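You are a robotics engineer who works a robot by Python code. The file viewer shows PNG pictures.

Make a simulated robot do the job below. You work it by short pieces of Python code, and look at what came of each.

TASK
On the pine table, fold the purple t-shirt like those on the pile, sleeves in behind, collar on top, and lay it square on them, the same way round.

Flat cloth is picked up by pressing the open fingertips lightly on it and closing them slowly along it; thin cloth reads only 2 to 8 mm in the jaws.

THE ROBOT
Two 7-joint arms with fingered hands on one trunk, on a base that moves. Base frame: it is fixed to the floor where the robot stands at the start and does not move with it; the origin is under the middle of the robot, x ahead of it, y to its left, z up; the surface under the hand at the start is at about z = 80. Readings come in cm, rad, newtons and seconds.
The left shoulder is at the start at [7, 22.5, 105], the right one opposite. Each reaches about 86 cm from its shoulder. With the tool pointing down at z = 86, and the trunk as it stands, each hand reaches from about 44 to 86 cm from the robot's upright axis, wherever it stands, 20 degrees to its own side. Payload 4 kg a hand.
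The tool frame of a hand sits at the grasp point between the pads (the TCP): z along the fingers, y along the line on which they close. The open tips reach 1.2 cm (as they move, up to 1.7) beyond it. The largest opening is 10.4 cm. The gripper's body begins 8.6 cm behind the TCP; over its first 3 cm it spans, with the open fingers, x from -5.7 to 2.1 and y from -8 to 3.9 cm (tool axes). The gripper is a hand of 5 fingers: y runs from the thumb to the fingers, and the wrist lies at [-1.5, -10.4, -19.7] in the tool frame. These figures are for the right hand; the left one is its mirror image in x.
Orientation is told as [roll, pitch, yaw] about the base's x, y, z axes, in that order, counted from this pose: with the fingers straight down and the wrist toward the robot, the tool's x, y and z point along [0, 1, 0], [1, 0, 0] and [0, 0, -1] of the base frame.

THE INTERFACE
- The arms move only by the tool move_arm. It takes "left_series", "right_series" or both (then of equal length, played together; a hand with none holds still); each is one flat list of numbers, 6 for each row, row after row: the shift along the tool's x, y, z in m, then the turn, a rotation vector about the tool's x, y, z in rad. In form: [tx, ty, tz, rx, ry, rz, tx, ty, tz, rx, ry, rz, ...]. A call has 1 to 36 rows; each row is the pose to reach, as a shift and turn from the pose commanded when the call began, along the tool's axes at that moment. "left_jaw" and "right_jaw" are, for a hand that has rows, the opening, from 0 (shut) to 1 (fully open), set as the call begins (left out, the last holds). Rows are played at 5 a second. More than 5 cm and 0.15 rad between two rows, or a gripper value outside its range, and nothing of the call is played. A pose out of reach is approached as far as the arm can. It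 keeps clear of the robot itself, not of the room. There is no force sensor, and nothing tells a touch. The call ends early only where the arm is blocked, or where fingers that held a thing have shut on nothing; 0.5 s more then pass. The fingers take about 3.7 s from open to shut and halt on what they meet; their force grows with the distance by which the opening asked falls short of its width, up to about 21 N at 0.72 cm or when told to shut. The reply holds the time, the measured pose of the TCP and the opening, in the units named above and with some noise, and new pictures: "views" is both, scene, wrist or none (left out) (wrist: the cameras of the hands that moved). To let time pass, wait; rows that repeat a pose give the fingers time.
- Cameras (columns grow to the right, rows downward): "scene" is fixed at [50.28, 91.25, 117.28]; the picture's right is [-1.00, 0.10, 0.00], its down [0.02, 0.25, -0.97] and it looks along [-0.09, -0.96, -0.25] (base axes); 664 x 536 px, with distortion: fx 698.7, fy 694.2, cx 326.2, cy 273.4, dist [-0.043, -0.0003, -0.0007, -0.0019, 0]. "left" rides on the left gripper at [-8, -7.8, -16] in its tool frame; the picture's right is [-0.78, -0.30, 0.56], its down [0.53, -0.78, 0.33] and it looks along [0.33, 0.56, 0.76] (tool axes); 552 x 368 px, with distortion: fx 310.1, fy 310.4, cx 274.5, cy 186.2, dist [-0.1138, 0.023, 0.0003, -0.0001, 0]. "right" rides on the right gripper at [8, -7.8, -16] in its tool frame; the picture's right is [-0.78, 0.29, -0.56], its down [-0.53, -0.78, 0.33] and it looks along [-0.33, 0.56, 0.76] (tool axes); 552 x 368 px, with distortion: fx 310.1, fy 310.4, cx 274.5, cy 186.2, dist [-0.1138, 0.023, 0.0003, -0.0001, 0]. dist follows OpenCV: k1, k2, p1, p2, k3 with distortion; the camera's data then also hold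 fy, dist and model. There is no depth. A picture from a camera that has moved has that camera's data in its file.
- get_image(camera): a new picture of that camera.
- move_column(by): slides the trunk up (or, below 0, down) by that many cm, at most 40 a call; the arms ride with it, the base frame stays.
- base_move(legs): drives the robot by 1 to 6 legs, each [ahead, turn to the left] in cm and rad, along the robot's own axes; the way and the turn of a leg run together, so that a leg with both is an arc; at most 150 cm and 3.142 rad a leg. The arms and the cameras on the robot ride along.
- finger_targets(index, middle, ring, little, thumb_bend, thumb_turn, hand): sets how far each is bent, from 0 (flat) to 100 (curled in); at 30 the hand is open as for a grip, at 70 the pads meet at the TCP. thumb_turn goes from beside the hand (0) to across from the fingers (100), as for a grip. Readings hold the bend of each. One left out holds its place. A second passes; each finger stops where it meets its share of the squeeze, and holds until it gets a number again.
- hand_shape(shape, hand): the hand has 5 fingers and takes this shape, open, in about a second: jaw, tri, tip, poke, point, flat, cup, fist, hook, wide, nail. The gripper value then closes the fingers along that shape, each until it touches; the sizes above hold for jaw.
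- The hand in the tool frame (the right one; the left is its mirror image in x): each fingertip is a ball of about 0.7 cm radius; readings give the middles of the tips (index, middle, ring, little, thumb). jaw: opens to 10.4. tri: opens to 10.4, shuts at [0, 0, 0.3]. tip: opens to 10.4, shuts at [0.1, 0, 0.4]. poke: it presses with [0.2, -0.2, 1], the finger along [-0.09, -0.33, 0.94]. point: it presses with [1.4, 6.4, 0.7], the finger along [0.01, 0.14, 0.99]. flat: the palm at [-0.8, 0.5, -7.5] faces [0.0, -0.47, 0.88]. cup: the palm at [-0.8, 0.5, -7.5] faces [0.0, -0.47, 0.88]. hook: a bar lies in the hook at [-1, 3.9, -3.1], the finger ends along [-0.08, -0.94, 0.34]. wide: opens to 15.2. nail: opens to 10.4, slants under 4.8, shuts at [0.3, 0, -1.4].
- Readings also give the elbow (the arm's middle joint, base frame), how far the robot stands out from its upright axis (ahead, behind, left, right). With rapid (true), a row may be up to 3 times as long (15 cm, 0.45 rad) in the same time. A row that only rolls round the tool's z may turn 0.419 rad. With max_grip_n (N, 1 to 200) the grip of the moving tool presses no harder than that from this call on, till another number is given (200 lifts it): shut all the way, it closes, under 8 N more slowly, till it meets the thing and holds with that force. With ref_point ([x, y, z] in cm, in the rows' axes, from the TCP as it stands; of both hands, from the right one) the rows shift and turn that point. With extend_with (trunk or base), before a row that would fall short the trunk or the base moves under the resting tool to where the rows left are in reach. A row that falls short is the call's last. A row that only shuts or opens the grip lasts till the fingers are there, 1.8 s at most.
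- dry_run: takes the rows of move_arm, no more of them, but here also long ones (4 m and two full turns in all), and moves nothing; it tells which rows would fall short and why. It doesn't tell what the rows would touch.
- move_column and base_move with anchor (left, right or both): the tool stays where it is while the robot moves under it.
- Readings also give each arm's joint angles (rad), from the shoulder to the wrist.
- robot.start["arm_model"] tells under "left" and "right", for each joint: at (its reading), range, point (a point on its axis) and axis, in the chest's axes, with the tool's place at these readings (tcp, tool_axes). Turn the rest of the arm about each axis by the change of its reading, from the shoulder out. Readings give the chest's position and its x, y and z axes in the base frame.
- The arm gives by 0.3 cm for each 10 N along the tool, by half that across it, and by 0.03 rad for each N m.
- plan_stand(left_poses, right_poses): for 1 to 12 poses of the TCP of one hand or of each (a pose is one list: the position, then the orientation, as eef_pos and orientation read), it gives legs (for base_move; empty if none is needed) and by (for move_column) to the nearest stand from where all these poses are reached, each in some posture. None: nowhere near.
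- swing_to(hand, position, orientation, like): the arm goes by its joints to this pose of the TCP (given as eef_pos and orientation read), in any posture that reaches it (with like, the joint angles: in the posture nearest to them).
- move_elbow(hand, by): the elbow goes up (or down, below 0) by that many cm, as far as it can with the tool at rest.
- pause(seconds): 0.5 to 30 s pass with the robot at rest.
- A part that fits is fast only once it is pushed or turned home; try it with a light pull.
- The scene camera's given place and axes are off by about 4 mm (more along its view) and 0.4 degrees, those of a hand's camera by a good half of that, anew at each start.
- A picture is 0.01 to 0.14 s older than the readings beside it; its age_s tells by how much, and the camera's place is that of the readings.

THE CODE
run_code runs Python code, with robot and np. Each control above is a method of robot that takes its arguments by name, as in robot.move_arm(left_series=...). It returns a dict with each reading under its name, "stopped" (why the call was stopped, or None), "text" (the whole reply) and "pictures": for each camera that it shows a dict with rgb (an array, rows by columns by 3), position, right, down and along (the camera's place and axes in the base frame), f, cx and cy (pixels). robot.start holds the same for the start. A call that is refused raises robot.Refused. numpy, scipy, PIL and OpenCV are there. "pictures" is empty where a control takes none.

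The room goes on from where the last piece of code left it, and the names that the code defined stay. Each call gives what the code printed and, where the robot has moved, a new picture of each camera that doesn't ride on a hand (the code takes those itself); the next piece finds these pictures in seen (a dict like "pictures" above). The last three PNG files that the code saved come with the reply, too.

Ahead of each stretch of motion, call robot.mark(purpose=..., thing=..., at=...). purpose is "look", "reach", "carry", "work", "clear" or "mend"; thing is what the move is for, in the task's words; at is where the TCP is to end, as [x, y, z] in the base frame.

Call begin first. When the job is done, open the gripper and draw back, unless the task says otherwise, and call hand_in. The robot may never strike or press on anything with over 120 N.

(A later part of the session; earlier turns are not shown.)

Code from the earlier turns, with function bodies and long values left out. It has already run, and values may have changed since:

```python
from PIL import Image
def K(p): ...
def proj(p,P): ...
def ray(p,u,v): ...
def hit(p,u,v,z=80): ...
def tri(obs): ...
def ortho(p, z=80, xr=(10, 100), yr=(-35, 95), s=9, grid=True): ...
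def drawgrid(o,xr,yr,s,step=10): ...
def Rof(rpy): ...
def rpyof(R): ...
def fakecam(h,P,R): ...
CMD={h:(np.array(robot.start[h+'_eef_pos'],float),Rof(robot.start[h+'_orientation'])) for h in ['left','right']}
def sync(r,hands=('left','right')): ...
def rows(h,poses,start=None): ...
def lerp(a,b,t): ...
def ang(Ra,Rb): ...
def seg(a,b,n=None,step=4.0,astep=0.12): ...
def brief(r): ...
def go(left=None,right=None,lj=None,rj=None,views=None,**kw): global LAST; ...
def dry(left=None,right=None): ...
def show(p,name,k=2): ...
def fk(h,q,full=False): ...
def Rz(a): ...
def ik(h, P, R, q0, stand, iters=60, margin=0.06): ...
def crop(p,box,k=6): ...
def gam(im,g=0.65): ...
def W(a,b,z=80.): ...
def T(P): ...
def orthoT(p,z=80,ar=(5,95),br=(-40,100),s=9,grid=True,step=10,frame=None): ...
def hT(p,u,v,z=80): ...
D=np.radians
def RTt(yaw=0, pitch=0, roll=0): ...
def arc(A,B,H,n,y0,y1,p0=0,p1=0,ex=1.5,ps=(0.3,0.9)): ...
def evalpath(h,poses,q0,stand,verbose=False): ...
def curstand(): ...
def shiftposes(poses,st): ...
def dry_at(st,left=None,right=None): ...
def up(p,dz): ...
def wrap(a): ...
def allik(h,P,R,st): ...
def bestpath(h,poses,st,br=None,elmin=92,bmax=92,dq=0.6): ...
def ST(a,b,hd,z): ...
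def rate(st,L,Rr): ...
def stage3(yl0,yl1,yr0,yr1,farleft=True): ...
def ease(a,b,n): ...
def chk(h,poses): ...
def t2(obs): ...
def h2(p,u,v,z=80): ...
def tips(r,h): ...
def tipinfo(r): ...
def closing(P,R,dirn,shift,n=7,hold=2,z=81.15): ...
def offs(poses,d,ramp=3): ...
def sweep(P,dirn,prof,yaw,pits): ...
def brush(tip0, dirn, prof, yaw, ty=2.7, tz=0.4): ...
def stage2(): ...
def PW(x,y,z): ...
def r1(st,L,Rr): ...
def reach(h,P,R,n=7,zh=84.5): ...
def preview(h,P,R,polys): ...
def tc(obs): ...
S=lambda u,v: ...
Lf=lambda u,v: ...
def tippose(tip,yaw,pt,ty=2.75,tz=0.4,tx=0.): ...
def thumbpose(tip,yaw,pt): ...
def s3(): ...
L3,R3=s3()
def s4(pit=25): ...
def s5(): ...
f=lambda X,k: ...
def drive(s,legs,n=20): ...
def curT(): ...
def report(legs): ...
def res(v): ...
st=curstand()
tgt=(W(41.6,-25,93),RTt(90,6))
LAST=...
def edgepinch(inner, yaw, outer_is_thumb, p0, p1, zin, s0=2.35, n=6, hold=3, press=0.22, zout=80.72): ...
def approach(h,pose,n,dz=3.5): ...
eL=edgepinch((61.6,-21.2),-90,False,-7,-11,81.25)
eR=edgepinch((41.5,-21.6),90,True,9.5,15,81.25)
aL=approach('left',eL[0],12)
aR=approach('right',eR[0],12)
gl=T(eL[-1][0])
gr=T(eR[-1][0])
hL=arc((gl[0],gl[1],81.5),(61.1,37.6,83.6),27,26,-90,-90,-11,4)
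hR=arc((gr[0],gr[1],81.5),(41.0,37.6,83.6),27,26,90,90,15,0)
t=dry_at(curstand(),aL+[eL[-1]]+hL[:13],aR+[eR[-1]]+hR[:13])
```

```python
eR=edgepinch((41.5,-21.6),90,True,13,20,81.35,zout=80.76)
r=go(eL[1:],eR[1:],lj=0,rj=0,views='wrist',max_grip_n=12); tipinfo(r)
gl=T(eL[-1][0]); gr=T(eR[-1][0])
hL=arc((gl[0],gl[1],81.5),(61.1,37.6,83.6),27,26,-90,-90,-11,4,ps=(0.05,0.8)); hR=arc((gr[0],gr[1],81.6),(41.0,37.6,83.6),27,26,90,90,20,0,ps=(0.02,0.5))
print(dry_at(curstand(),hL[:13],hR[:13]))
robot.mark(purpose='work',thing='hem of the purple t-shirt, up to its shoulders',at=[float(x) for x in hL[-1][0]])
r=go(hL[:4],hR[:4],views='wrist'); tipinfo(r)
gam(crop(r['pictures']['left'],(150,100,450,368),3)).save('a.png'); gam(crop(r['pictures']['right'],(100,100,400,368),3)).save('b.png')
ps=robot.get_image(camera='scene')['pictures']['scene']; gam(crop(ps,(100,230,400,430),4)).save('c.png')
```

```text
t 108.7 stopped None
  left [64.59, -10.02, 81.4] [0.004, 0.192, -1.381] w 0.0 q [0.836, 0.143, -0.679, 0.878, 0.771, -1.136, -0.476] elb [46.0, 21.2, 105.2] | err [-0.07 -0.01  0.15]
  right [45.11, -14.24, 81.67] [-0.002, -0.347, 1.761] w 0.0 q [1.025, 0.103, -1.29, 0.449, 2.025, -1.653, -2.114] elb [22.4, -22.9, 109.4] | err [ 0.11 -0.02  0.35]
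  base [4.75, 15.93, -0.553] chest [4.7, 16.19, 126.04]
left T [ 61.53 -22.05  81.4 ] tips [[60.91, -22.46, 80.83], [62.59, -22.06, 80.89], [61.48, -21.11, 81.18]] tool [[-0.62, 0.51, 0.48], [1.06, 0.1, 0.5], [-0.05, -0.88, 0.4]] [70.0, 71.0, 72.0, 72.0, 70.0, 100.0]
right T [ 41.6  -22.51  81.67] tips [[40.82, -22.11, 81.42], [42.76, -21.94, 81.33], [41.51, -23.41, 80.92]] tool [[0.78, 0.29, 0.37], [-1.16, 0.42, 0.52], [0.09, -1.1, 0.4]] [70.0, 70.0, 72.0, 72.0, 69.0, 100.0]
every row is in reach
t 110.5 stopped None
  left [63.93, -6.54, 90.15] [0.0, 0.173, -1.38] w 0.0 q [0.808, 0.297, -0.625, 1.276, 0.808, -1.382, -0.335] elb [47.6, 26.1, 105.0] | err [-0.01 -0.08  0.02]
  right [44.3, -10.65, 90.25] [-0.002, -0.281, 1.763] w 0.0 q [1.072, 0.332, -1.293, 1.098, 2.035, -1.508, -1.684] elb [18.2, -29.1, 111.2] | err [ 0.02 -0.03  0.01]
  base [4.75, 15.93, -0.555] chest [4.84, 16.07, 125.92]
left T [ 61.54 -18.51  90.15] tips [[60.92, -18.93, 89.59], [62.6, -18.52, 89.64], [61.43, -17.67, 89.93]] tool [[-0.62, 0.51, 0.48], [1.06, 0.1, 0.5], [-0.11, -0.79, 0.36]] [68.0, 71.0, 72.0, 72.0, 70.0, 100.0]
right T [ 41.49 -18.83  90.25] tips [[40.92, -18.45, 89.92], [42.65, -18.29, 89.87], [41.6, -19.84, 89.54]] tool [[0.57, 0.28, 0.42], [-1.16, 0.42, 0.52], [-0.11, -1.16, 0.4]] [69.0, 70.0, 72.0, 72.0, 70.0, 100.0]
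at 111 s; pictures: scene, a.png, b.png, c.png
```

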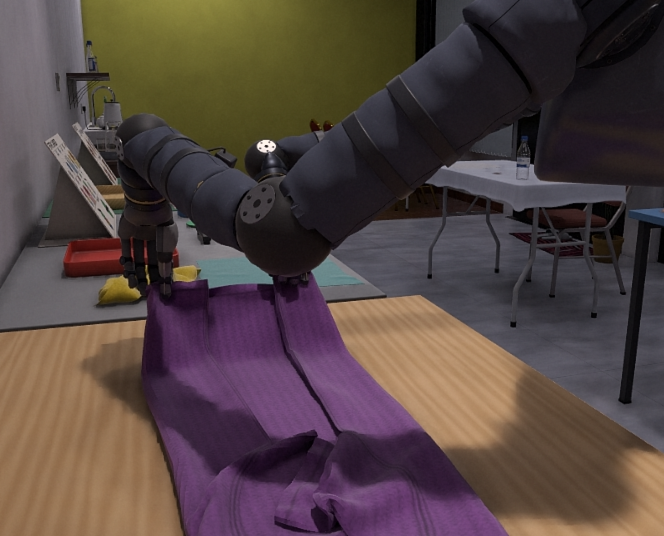

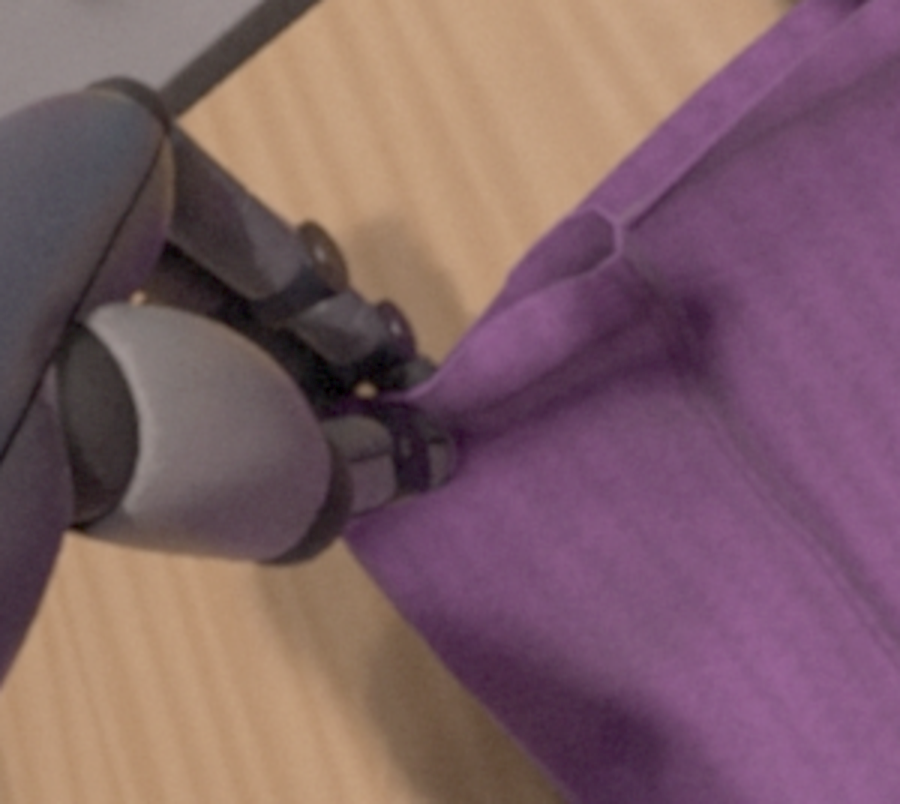

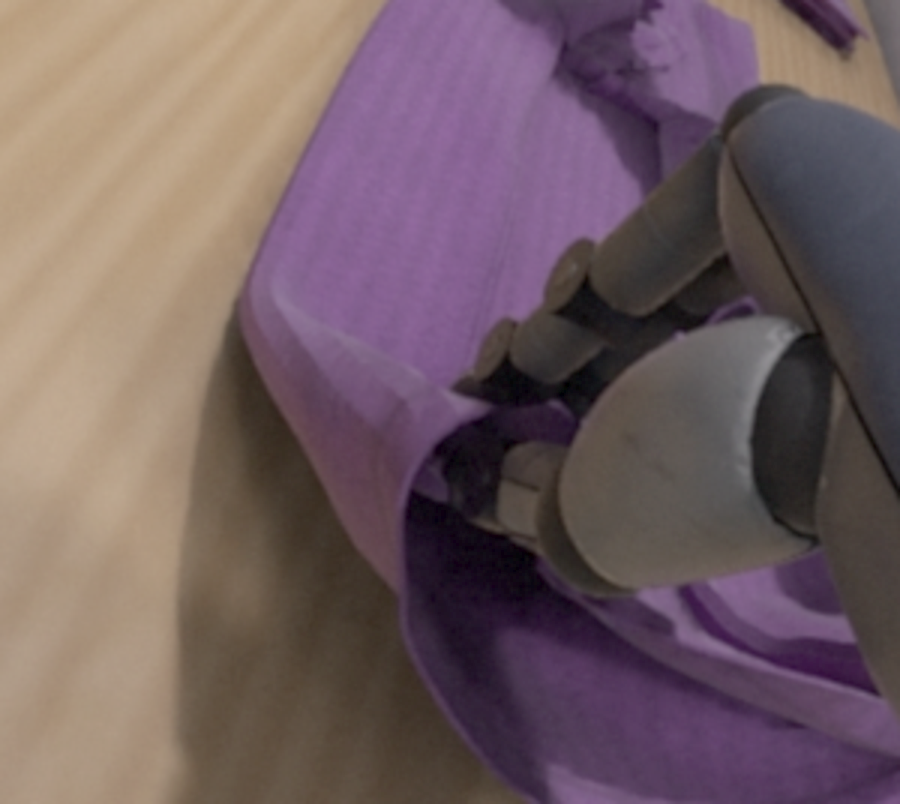

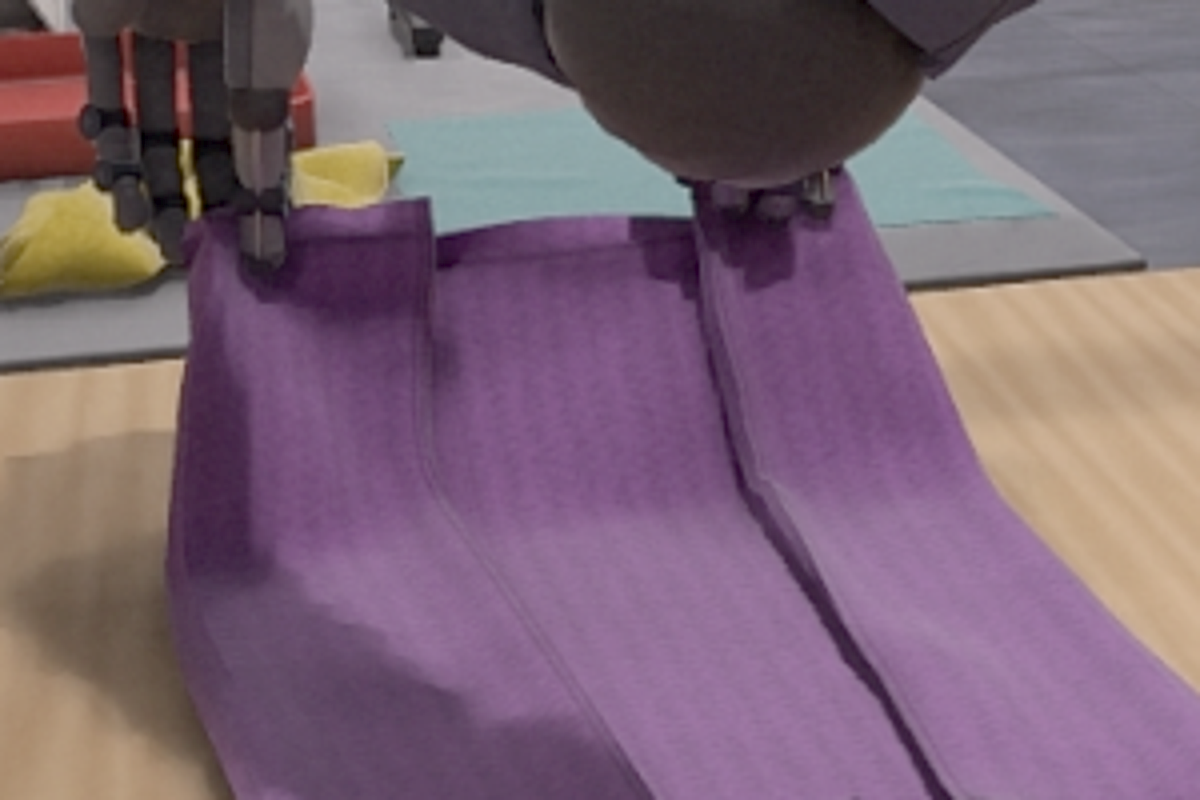

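```python
pl=robot.get_image(camera='left')['pictures']['left'];pr=robot.get_image(camera='right')['pictures']['right']
gam(crop(pl,(250,0,552,300),4)).save('a.png'); gam(crop(pr,(0,0,552,368),2)).save('b.png'); gam(crop(pr,(200,200,440,368),5),0.5).save('c.png')
```

```text
at 111 s; pictures: a.png, b.png, c.png
```

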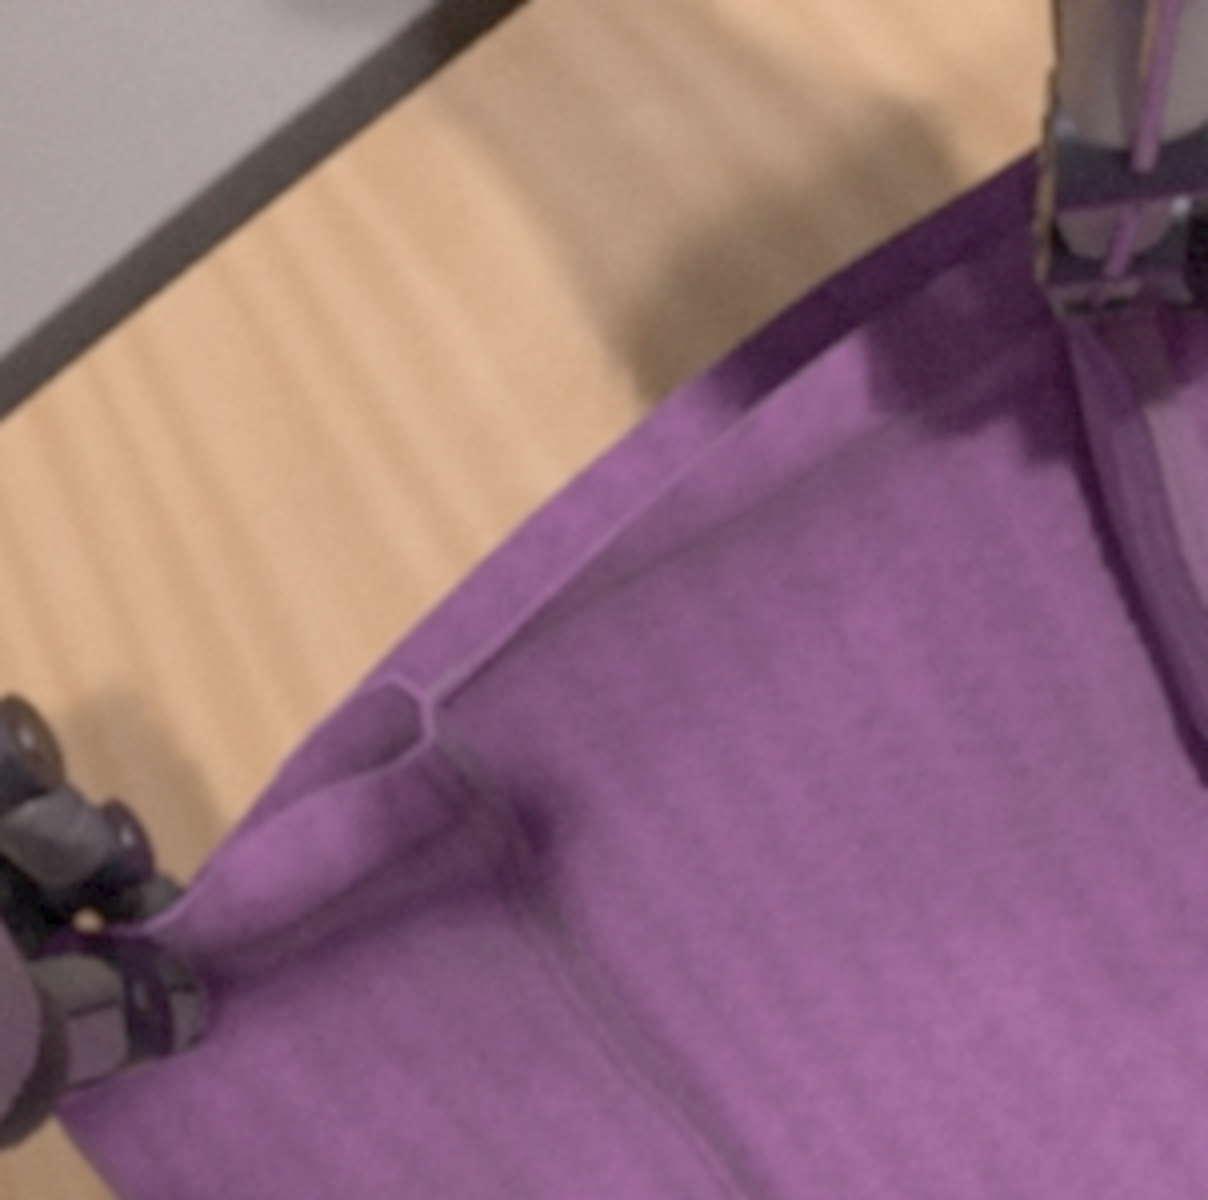

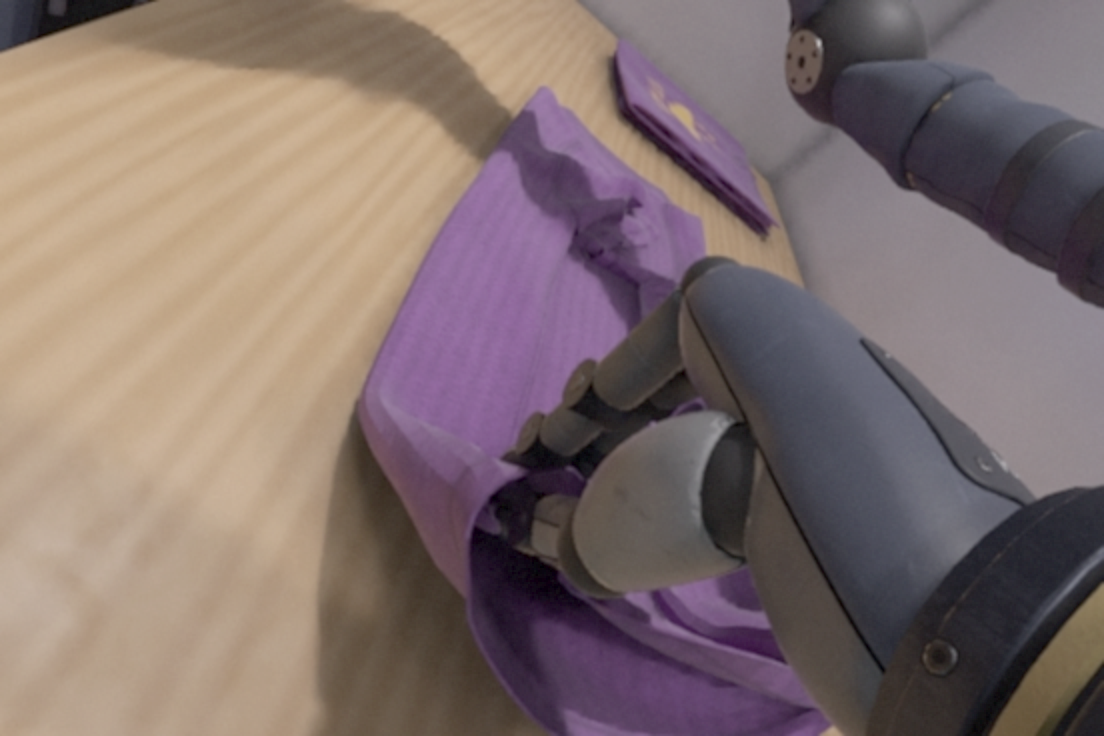

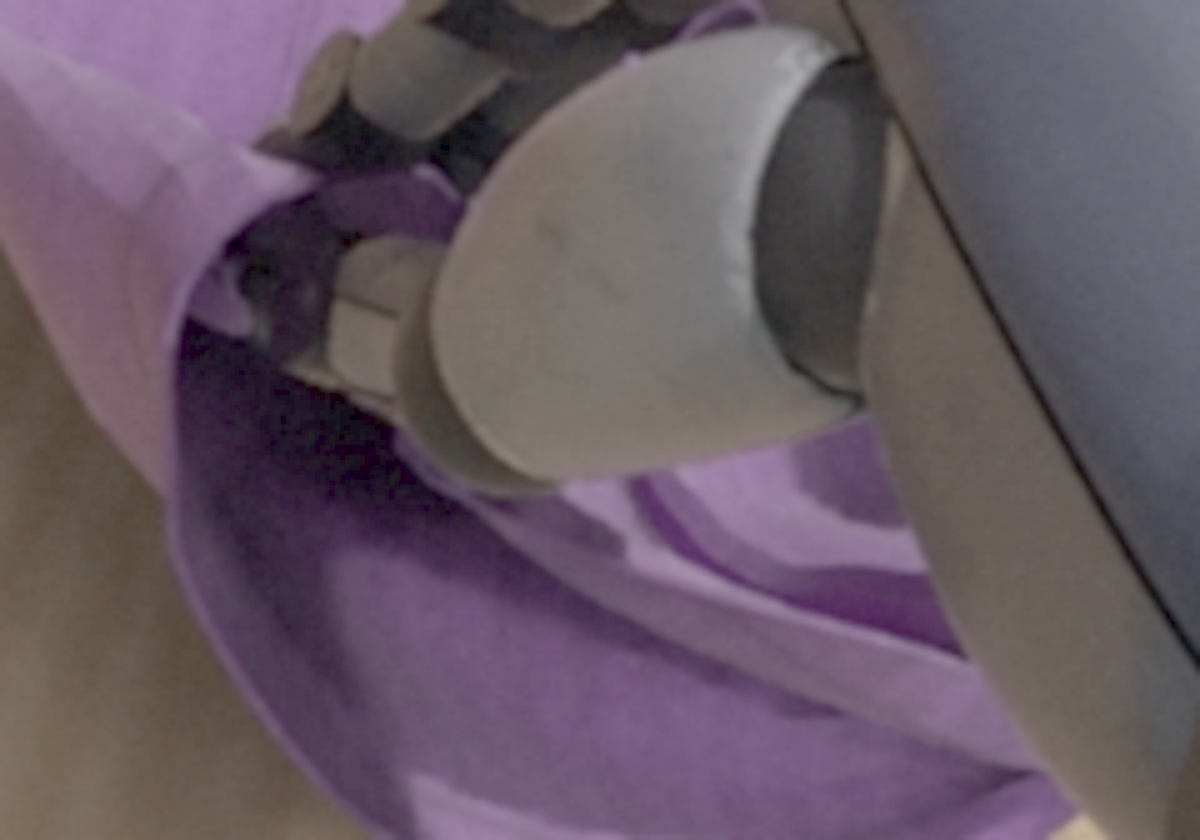

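```python
r=go(hL[4:13],hR[4:13],views='wrist'); tipinfo(r)
show(r['pictures']['left'],'a.png'); show(r['pictures']['right'],'b.png')
s=curT(); st=curstand()
sw3L=[(W(61.1,43,84),RTt(-90,-5))]; sw3R=[(W(41,43,84),RTt(90,8))]
for hd in (-15,-10,-5,0,5):
    s2=ST(s[0],s[1],hd,st[3]); print(hd,rate(s2,hL[12::2]+hL[-1:]+sw3L,hR[12::2]+hR[-1:]+sw3R),dry_at(s2,hL[12:]+sw3L,hR[12:]+sw3R))
```

```text
t 113.5 stopped None
  left [58.77, 19.2, 109.58] [-0.003, 0.037, -1.379] w 0.0 q [0.459, 0.983, 0.009, 2.072, 1.449, -1.667, -0.222] elb [45.4, 49.7, 110.5] | err [-0.   -0.03  0.03]
  right [39.13, 15.26, 109.64] [0.002, -0.002, 1.764] w 0.0 q [1.461, -0.026, -1.367, 1.693, 1.862, -1.258, -0.639] elb [28.3, -21.5, 122.8] | err [0.05 0.03 0.04]
  base [4.75, 15.93, -0.555] chest [4.81, 16.19, 126.01]
left T [ 61.34   7.74 109.58] tips [[60.73, 7.14, 109.15], [62.4, 7.66, 109.07], [61.23, 8.54, 109.25]] tool [[-0.61, 0.62, 0.41], [1.06, 0.1, 0.5], [-0.11, -0.79, 0.36]] [69.0, 71.0, 72.0, 72.0, 70.0, 100.0]
right T [ 41.31   7.59 109.64] tips [[40.74, 7.86, 109.22], [42.47, 8.01, 109.12], [41.33, 6.45, 109.2]] tool [[0.57, 0.28, 0.42], [-1.16, 0.42, 0.52], [-0.02, -1.14, 0.44]] [70.0, 70.0, 72.0, 72.0, 70.0, 100.0]
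-15 (np.float64(0.45), np.float64(-0.01), np.float64(-0.01)) right hand would fall short: row 13, 14, 15 (row 13: the arm would meet the robot's body; short by 1.0 cm and 0.0 rad; no clear posture reaches the last pose from here; it does with the tool turned by [0.506, -0.157, 0.0] rad about the base axes; with extend_with the robot looks for a place from which the rows are in reach)
-10 (np.float64(0.45), np.float64(0.08), np.float64(0.08)) right hand would fall short: row 15 (row 15: the arm would meet the robot's body; short by 2.6 cm and 0.07 rad; the last pose is in reach with the trunk moved by -10.0 cm; with extend_with the robot looks for a place from which the rows are in reach)
-5 (np.float64(0.45), np.float64(0.04), np.float64(0.17)) every row is in reach
0 (np.float64(0.45), np.float64(0.02), np.float64(0.17)) every row is in reach
5 (np.float64(0.45), np.float64(-0.02), np.float64(0.1)) every row is in reach
at 115 s; pictures: scene, a.png, b.png
```

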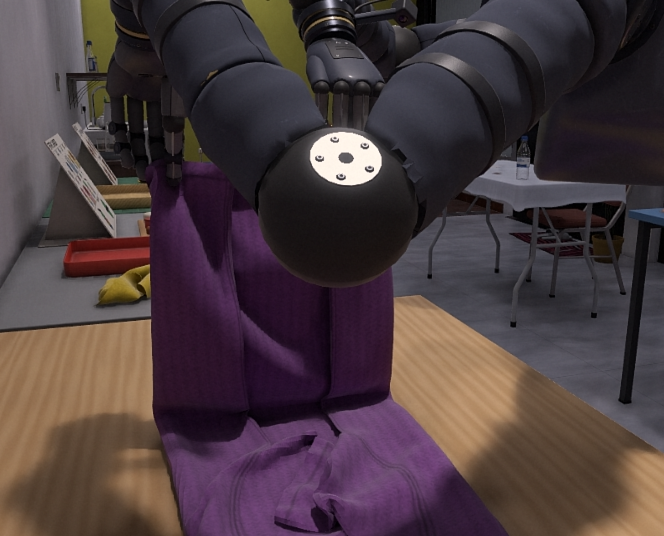

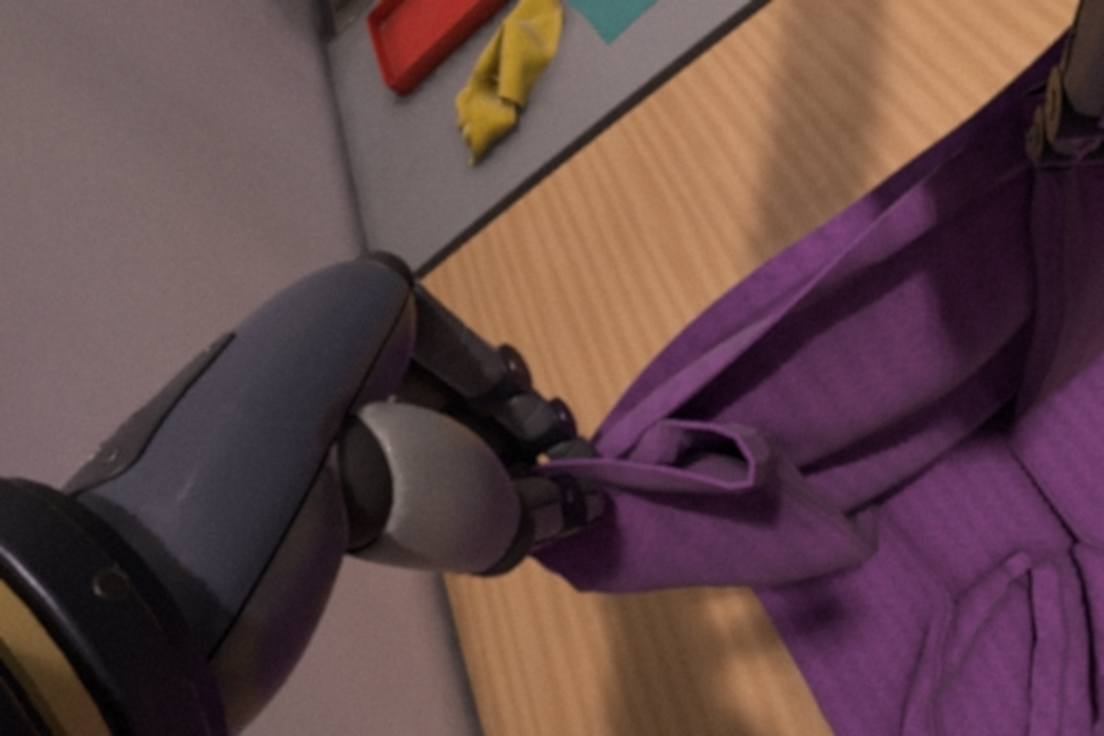

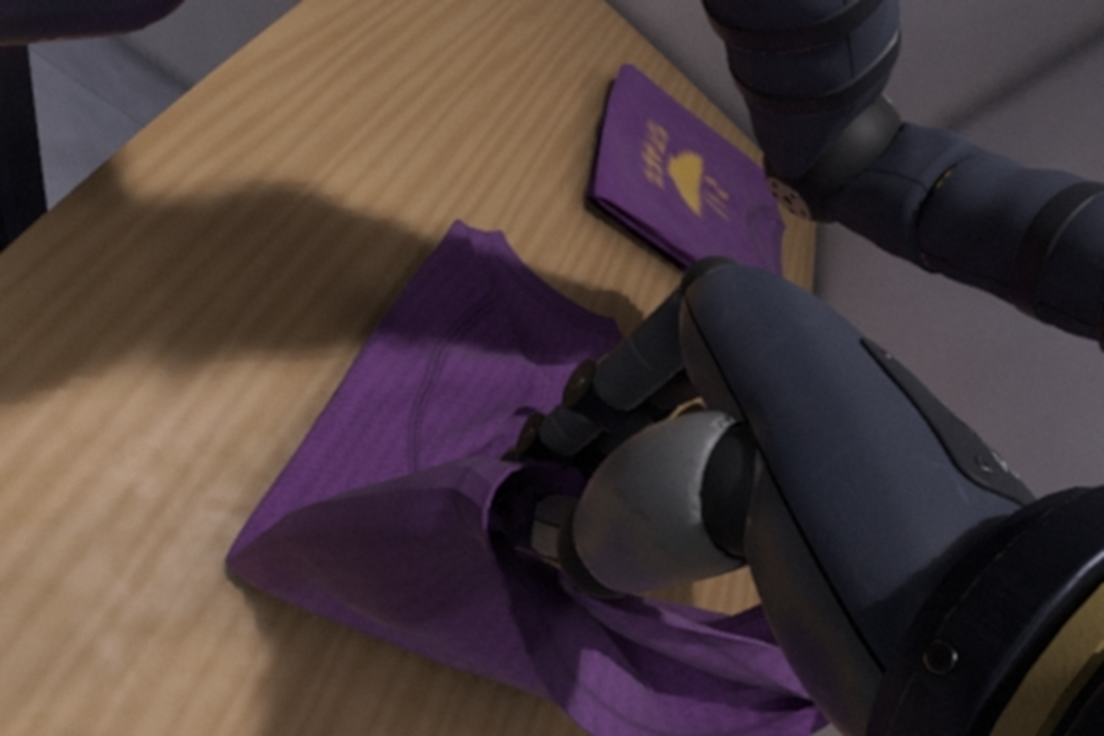

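```python
keep=dict(CMD)
r=robot.base_move(legs=[[0,float(D(-1.5)-s[2])]],anchor='both'); LAST=r; brief(r); print(r['text'][:400] if r['stopped'] else '')
r=robot.pause(seconds=0.5); LAST=r; brief(r); tipinfo(r); s=curT(); print(s[0],s[1],np.degrees(s[2]))
sync(r)
print(dry_at(curstand(),hL[13:]+sw3L,hR[13:]+sw3R))
```

```text
t 122.1 stopped None
  left [58.72, 19.15, 109.54] [0.0, 0.033, -1.384] w 0.0 q [1.134, 0.084, -0.749, 1.4, 1.237, -1.644, -0.518] elb [37.9, 45.8, 113.3] | err [-0.05 -0.08 -0.01]
  right [39.09, 15.23, 109.56] [-0.004, -0.002, 1.758] w 0.0 q [1.424, 0.883, -1.279, 2.327, 1.728, -1.124, -0.175] elb [41.3, -25.2, 123.3] | err [ 0.01  0.   -0.04]
  base [4.5, 15.96, 0.164] chest [4.8, 16.15, 125.96]

t 122.6 stopped None
  left [58.72, 19.15, 109.54] [0.0, 0.033, -1.384] w 0.0 q [1.134, 0.084, -0.749, 1.401, 1.237, -1.644, -0.518] elb [37.9, 45.9, 113.3] | err [-0.05 -0.08 -0.01]
  right [39.08, 15.21, 109.55] [-0.002, -0.002, 1.758] w 0.0 q [1.424, 0.883, -1.281, 2.327, 1.728, -1.124, -0.175] elb [41.3, -25.2, 123.3] | err [ 0.   -0.02 -0.05]
  base [4.5, 15.96, 0.164] chest [4.81, 16.15, 125.96]
left T [ 61.28   7.7  109.54] tips [[60.67, 7.1, 109.11], [62.34, 7.61, 109.04], [61.17, 8.5, 109.21]] tool [[-0.61, 0.62, 0.41], [1.06, 0.1, 0.5], [-0.11, -0.79, 0.36]] [69.0, 71.0, 72.0, 72.0, 70.0, 100.0]
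right T [ 41.25   7.55 109.55] tips [[40.68, 7.83, 109.13], [42.41, 7.96, 109.03], [41.44, 6.47, 109.14]] tool [[0.57, 0.28, 0.42], [-1.16, 0.42, 0.52], [-0.19, -1.08, 0.41]] [70.0, 70.0, 72.0, 72.0, 70.0, 100.0]
7.777112812356638 14.949084129266186 -1.5243396529763489
every row is in reach
at 123 s; pictures: scene
```

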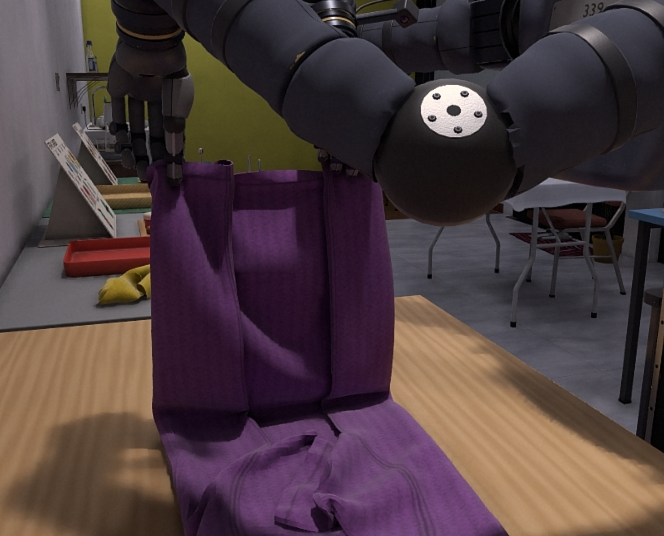

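```python
r=go(hL[13:24],hR[13:24],views='wrist'); tipinfo(r)
pl=r['pictures']['left'];pr=r['pictures']['right']
gam(crop(pl,(0,0,552,368),2)).save('a.png'); gam(crop(pr,(0,0,552,368),2)).save('b.png')
ps=robot.get_image(camera='scene')['pictures']['scene']
gam(Image.fromarray(orthoT(pr,z=80.4,ar=(28,72),br=(15,60),s=20,step=5))).save('c.png')
```

```text
t 125.4 stopped None
  left [53.07, 47.38, 87.47] [-0.003, -0.066, -1.381] w 0.0 q [0.63, 0.679, -0.588, 1.361, 1.527, -1.421, -1.274] elb [21.4, 61.8, 105.5] | err [-0.04  0.01 -0.04]
  right [33.38, 43.59, 87.55] [-0.002, 0.0, 1.759] w 0.0 q [1.056, -0.047, -1.653, 1.585, 1.0, -0.885, 0.089] elb [42.9, 3.2, 109.6] | err [0.01 0.03 0.03]
  base [4.49, 15.96, 0.164] chest [4.8, 16.14, 125.87]
left T [61.07 36.49 87.47] tips [[60.46, 35.84, 87.1], [62.13, 36.36, 86.97], [60.96, 37.25, 87.06]] tool [[-0.61, 0.62, 0.41], [1.06, 0.1, 0.5], [-0.11, -0.79, 0.36]] [69.0, 71.0, 72.0, 72.0, 70.0, 100.0]
right T [41.02 36.49 87.55] tips [[40.45, 36.77, 87.13], [42.18, 36.91, 87.03], [41.0, 35.39, 87.2]] tool [[0.57, 0.28, 0.42], [-1.16, 0.42, 0.52], [0.02, -1.1, 0.35]] [70.0, 70.0, 72.0, 72.0, 70.0, 100.0]
at 126 s; pictures: scene, a.png, b.png, c.png
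```

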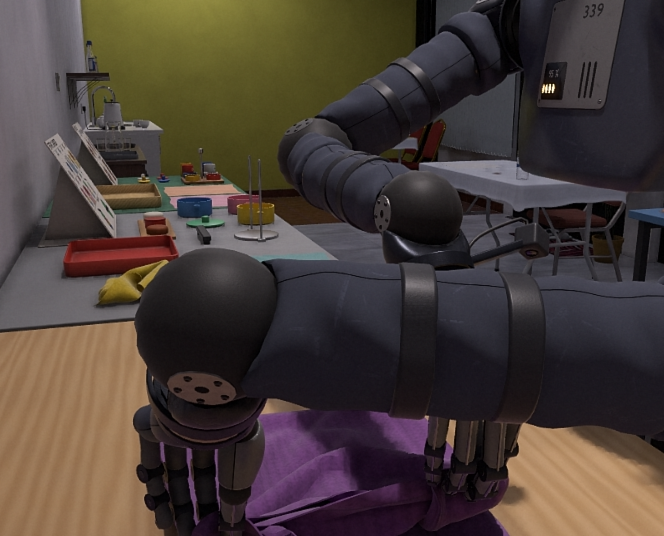

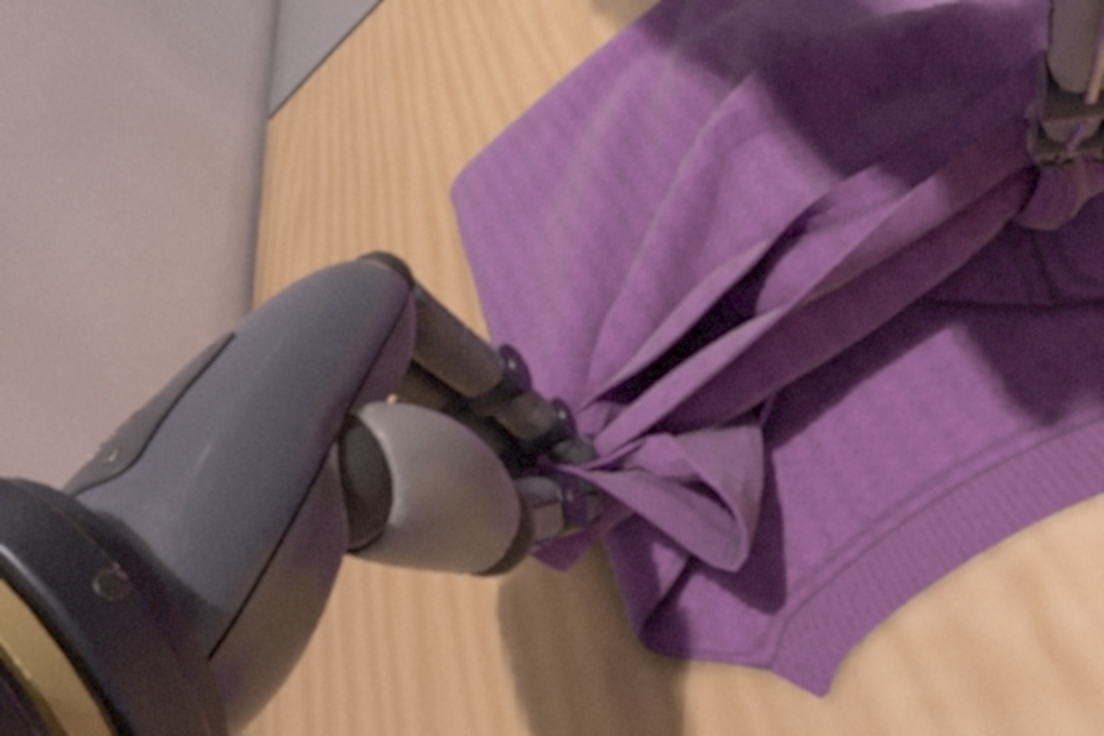

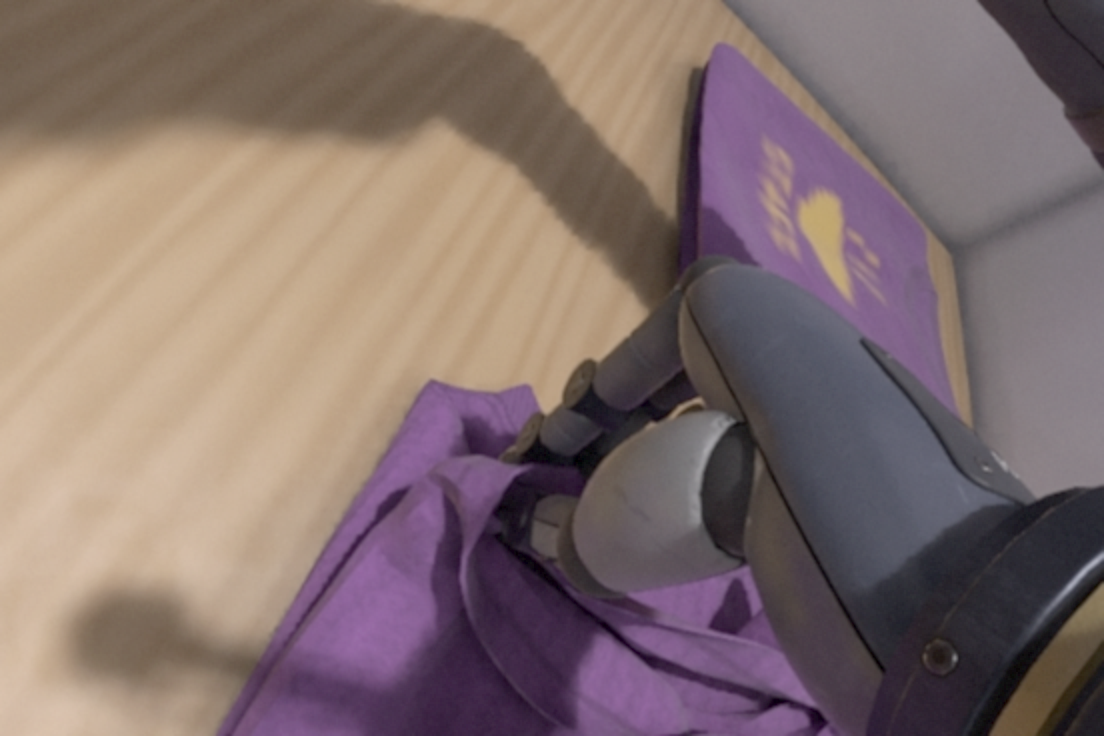

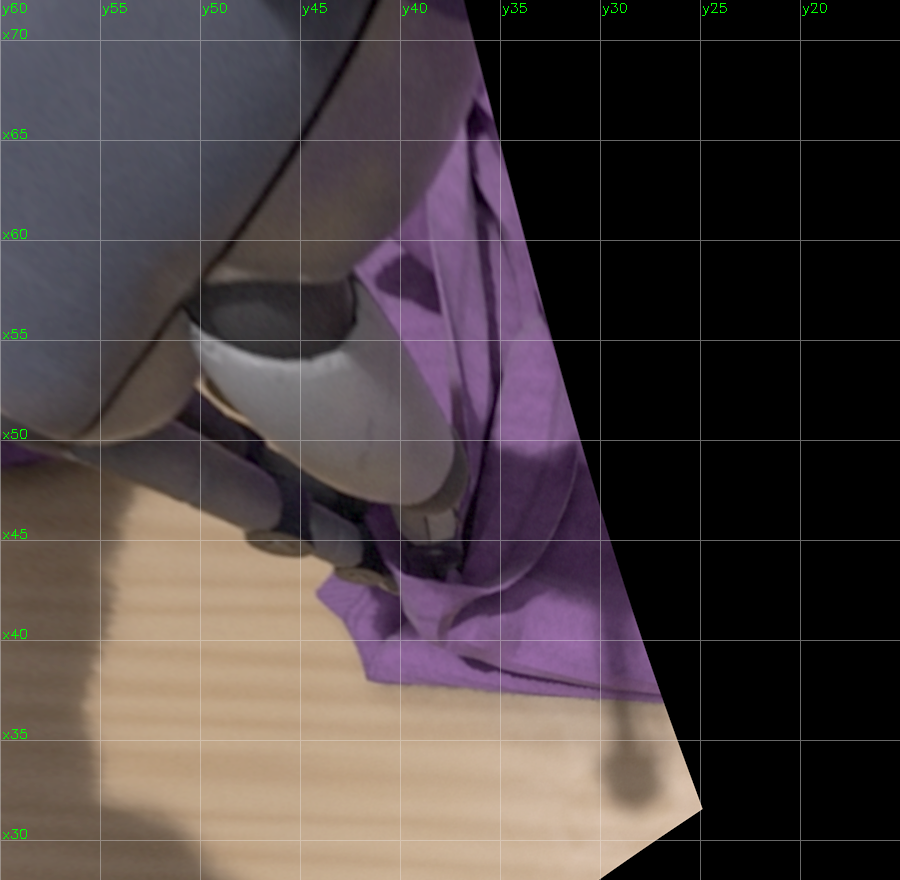

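```python
print('far shoulder',h2(pl,644,647,80.6),'far collar',h2(pl,825,695,80.3),'fold far corner',h2(pl,451,192,81),'near shoulder',h2(pr,431,379,80.6))
for prt in (-12,-6,0):
    eL=[(W(*p),RTt(-90,pt)) for p,pt in [((61.2,37.3,85.9),8),((61.25,37.9,84.5),12),((61.3,38.3,83.5),16),((61.3,38.5,83.0),18)]]
    eR=[(W(*p),RTt(90,prt*k)) for p,k in [((40.9,37.3,85.9),.3),((40.85,37.9,84.5),.6),((40.8,38.4,83.5),.85),((40.8,38.7,83.0),1)]]
    t=dry_at(curstand(),eL+sw3L,eR+[(W(41,44.5,83.5),RTt(90,10))]); print(prt,t)
    if 'every row' in t: break
if 'every row' in t:
    r=go(eL,eR,views='wrist'); tipinfo(r)
    pl=r['pictures']['left'];pr=r['pictures']['right']
    gam(crop(pl,(0,0,552,368),2)).save('a.png'); gam(crop(pr,(0,0,552,368),2)).save('b.png')
    gam(Image.fromarray(orthoT(pl,z=81.3,ar=(28,72),br=(0,50),s=20,step=5))).save('c.png')
```

```text
far shoulder [63.31 40.26 80.6 ] far collar [57.99 43.97 80.3 ] fold far corner [65.68  8.65 81.  ] near shoulder [37.99 41.55 80.6 ]
-12 every row is in reach
t 127.4 stopped None
  left [52.85, 49.38, 83.02] [0.004, -0.312, -1.384] w 0.0 q [0.571, 0.618, -0.487, 1.049, 1.726, -1.443, -1.639] elb [21.1, 60.3, 103.9] | err [-0.06 -0.02  0.02]
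  right [32.77, 45.69, 83.03] [-0.003, 0.211, 1.758] w 0.0 q [0.946, -0.251, -1.625, 1.286, 0.969, -1.075, -0.024] elb [38.8, 9.3, 107.6] | err [ 0.02 -0.03  0.03]
  base [4.5, 15.96, 0.164] chest [4.76, 16.17, 126.05]
left T [61.23 38.5  83.02] tips [[60.62, 37.78, 82.82], [62.3, 38.24, 82.58], [61.13, 39.14, 82.43]] tool [[-0.61, 0.62, 0.41], [1.06, 0.1, 0.5], [-0.11, -0.79, 0.36]] [69.0, 71.0, 72.0, 72.0, 70.0, 100.0]
right T [40.82 38.67 83.03] tips [[40.25, 38.86, 82.56], [41.98, 38.97, 82.44], [40.9, 37.52, 82.85]] tool [[0.57, 0.28, 0.42], [-1.16, 0.42, 0.52], [-0.08, -1.08, 0.42]] [70.0, 70.0, 72.0, 72.0, 70.0, 100.0]
at 128 s; pictures: scene, a.png, b.png, c.png
```

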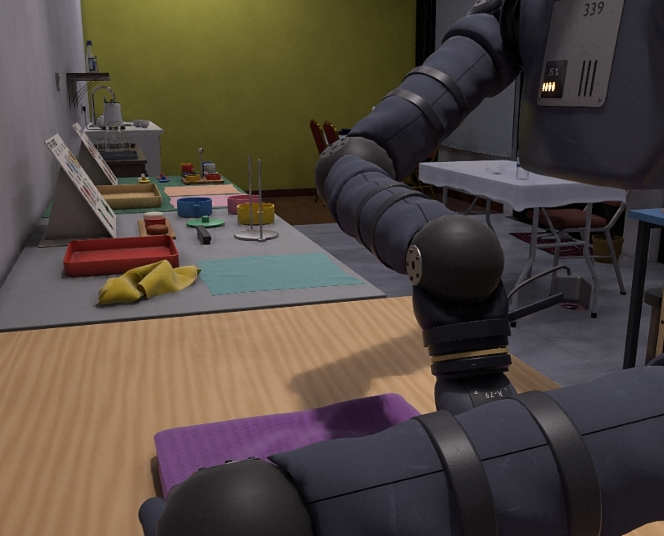

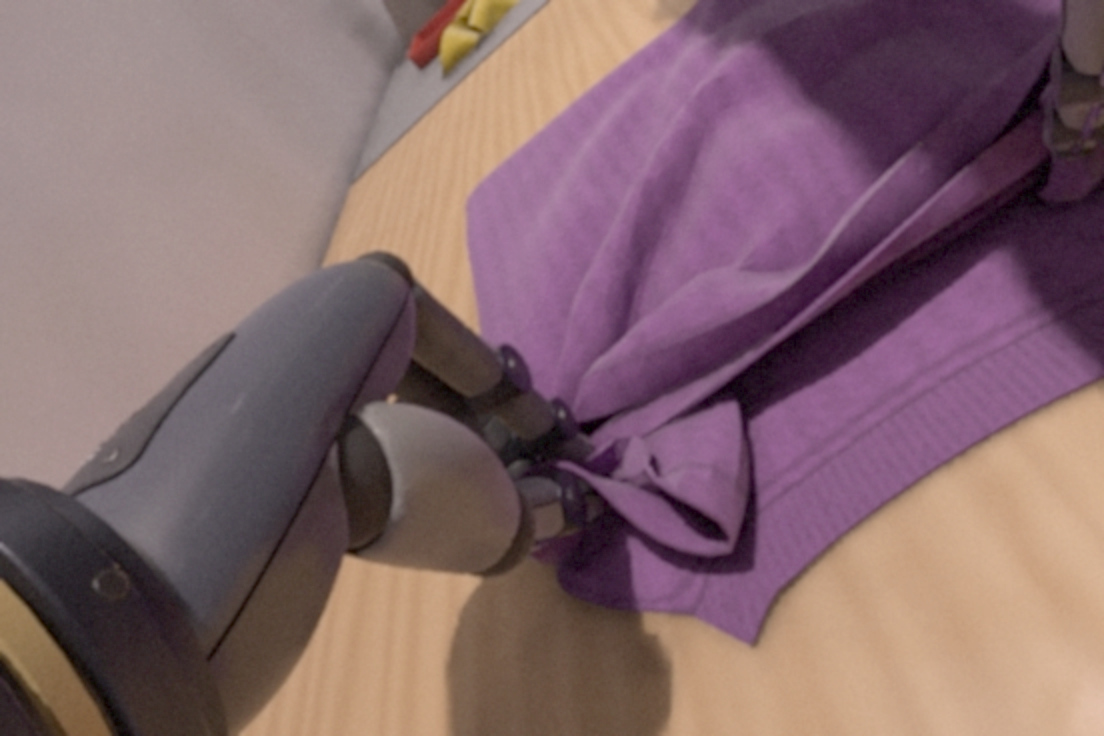

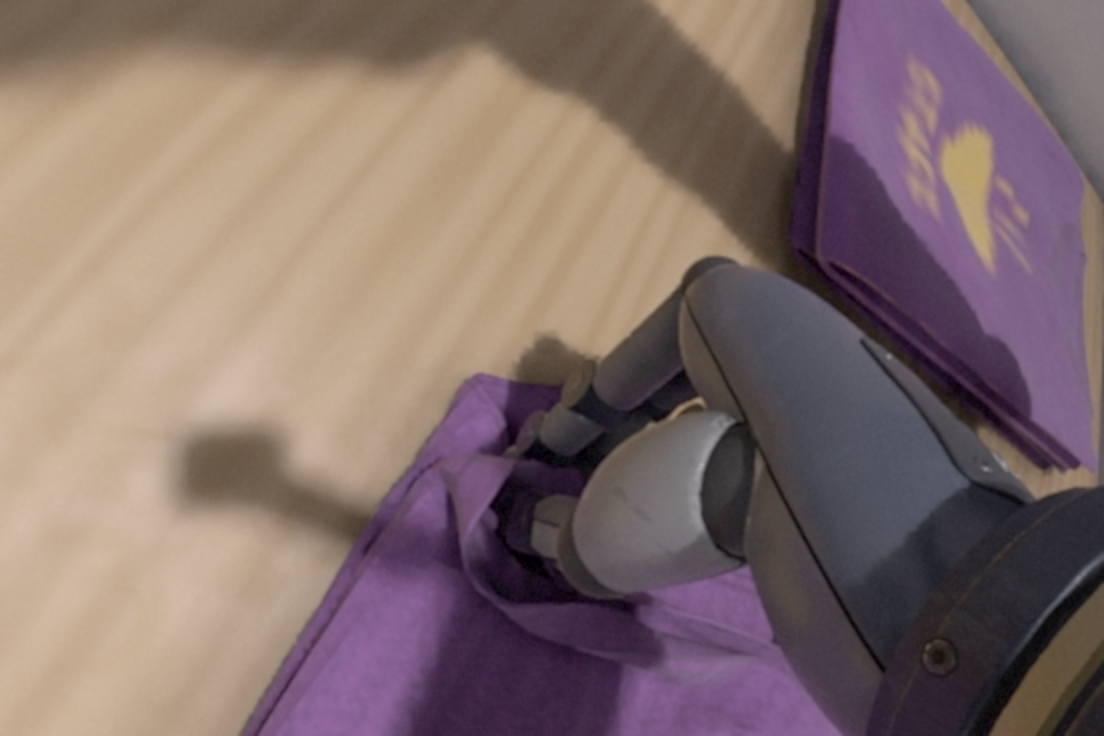

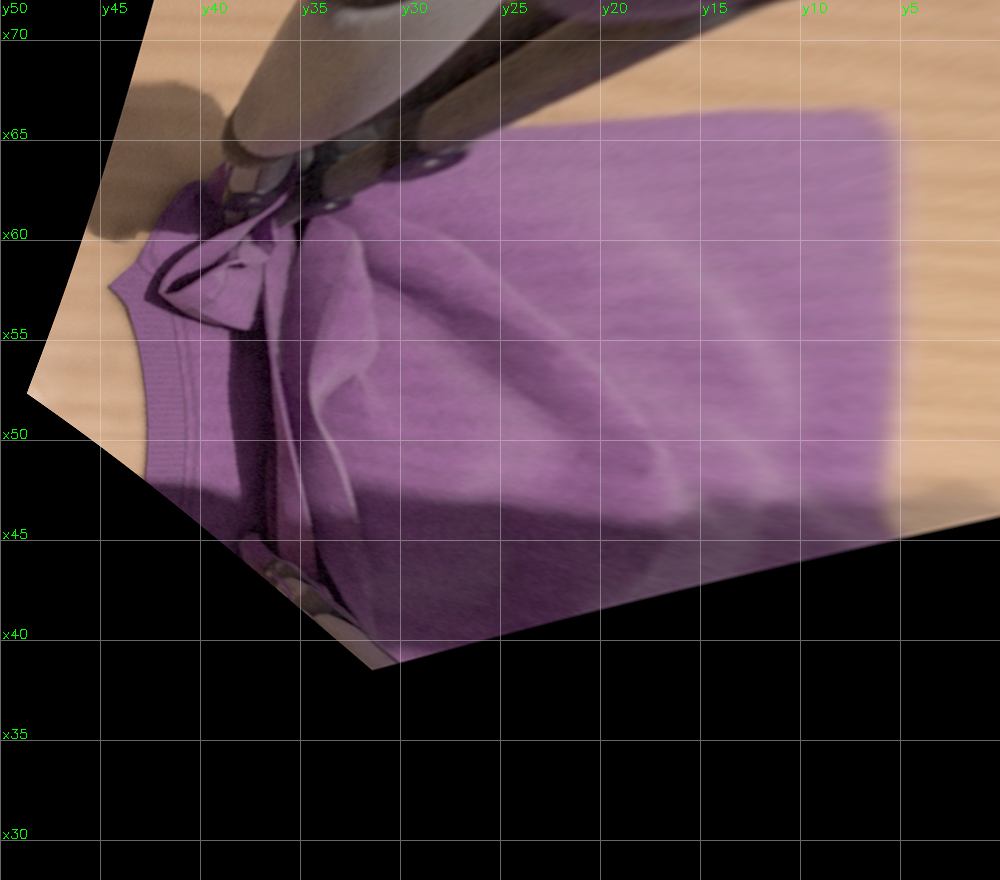

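```python
robot.mark(purpose='clear',thing='hem of the purple t-shirt',at=[float(x) for x in W(58,47,95)])
def release(tip0,dirn,yaw,outer_is_thumb,p0,p1,s1,z0,z1,n=7):
    out=[];d=np.array([dirn[0],dirn[1],0.])
    for i in range(1,n+1):
        u=i/n; sft=0.7+(s1-0.7)*np.clip((i-1)/(n-1),0,1); R=RTt(yaw,p0+(p1-p0)*u)
        t=np.array([0,-sft-0.05,0.33]) if outer_is_thumb else np.array([0,sft,0.42])
        out.append((W(*(np.array([tip0[0],tip0[1],z0+(z1-z0)*u])+d*0.3*u))-R@t,R))
    return out
oL=release((61.3,37.7),(0,1),-90,False,18,-2,2.35,82.85,82.6); oR=release((40.8,37.8),(0,1),90,True,-12,4,2.35,82.85,82.65)
prof=[(1.1,82.55,-5),(2.1,82.5,-7),(3.1,82.5,-9),(4.1,82.5,-10),(5.0,82.7,-10),(5.7,83.6,-10),(6,85.5,-8)]
bL=brush((61.3,37.7),(0,1),prof,-90,2.35,0.4); bR=brush((40.8,37.8),(0,1),[(s_,z+0.05,-p) for s_,z,p in prof],90,-2.4,0.3)
uL=ease(bL[-1],(W(60,43,95),RTt(-90,-8)),4); uR=ease(bR[-1],(W(39,42,95),RTt(85,10)),4)
print(chk('left',oL+bL+uL),chk('right',oR+bR+uR))
t=dry_at(curstand(),oL+bL+uL,oR+bR+uR); print(t)
if 'every row' in t:
    r=go(oL+bL+uL,oR+bR+uR,lj=0.31,rj=0.31,views='wrist')
    pL15=robot.get_image(camera='left')['pictures']['left'];pR15=robot.get_image(camera='right')['pictures']['right']
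    gam(crop(pL15,(220,20,552,368),3)).save('a.png'); gam(crop(pR15,(0,0,552,368),2)).save('b.png')
    gam(Image.fromarray(orthoT(pL15,z=81.5,ar=(28,72),br=(0,50),s=20,step=5))).save('c.png')
```

```text
(np.float64(2.63), np.float64(0.052)) (np.float64(2.78), np.float64(0.04))
every row is in reach
t 132.1 stopped None
  left [50.72, 53.54, 95.05] [0.002, 0.14, -1.381] w 3.33 q [0.74, 0.84, -0.606, 1.529, 1.494, -1.583, -1.124] elb [20.5, 65.7, 110.2] | err [-0.07 -0.03  0.05]
  right [30.39, 48.62, 95.02] [-0.003, -0.178, 1.67] w 3.28 q [0.986, -0.12, -1.506, 1.677, 0.799, -0.948, 0.267] elb [41.2, 5.4, 108.1] | err [0.04 0.   0.02]
  base [4.49, 15.96, 0.164] chest [4.77, 16.14, 125.95]
at 132 s; pictures: scene, a.png, b.png, c.png
```

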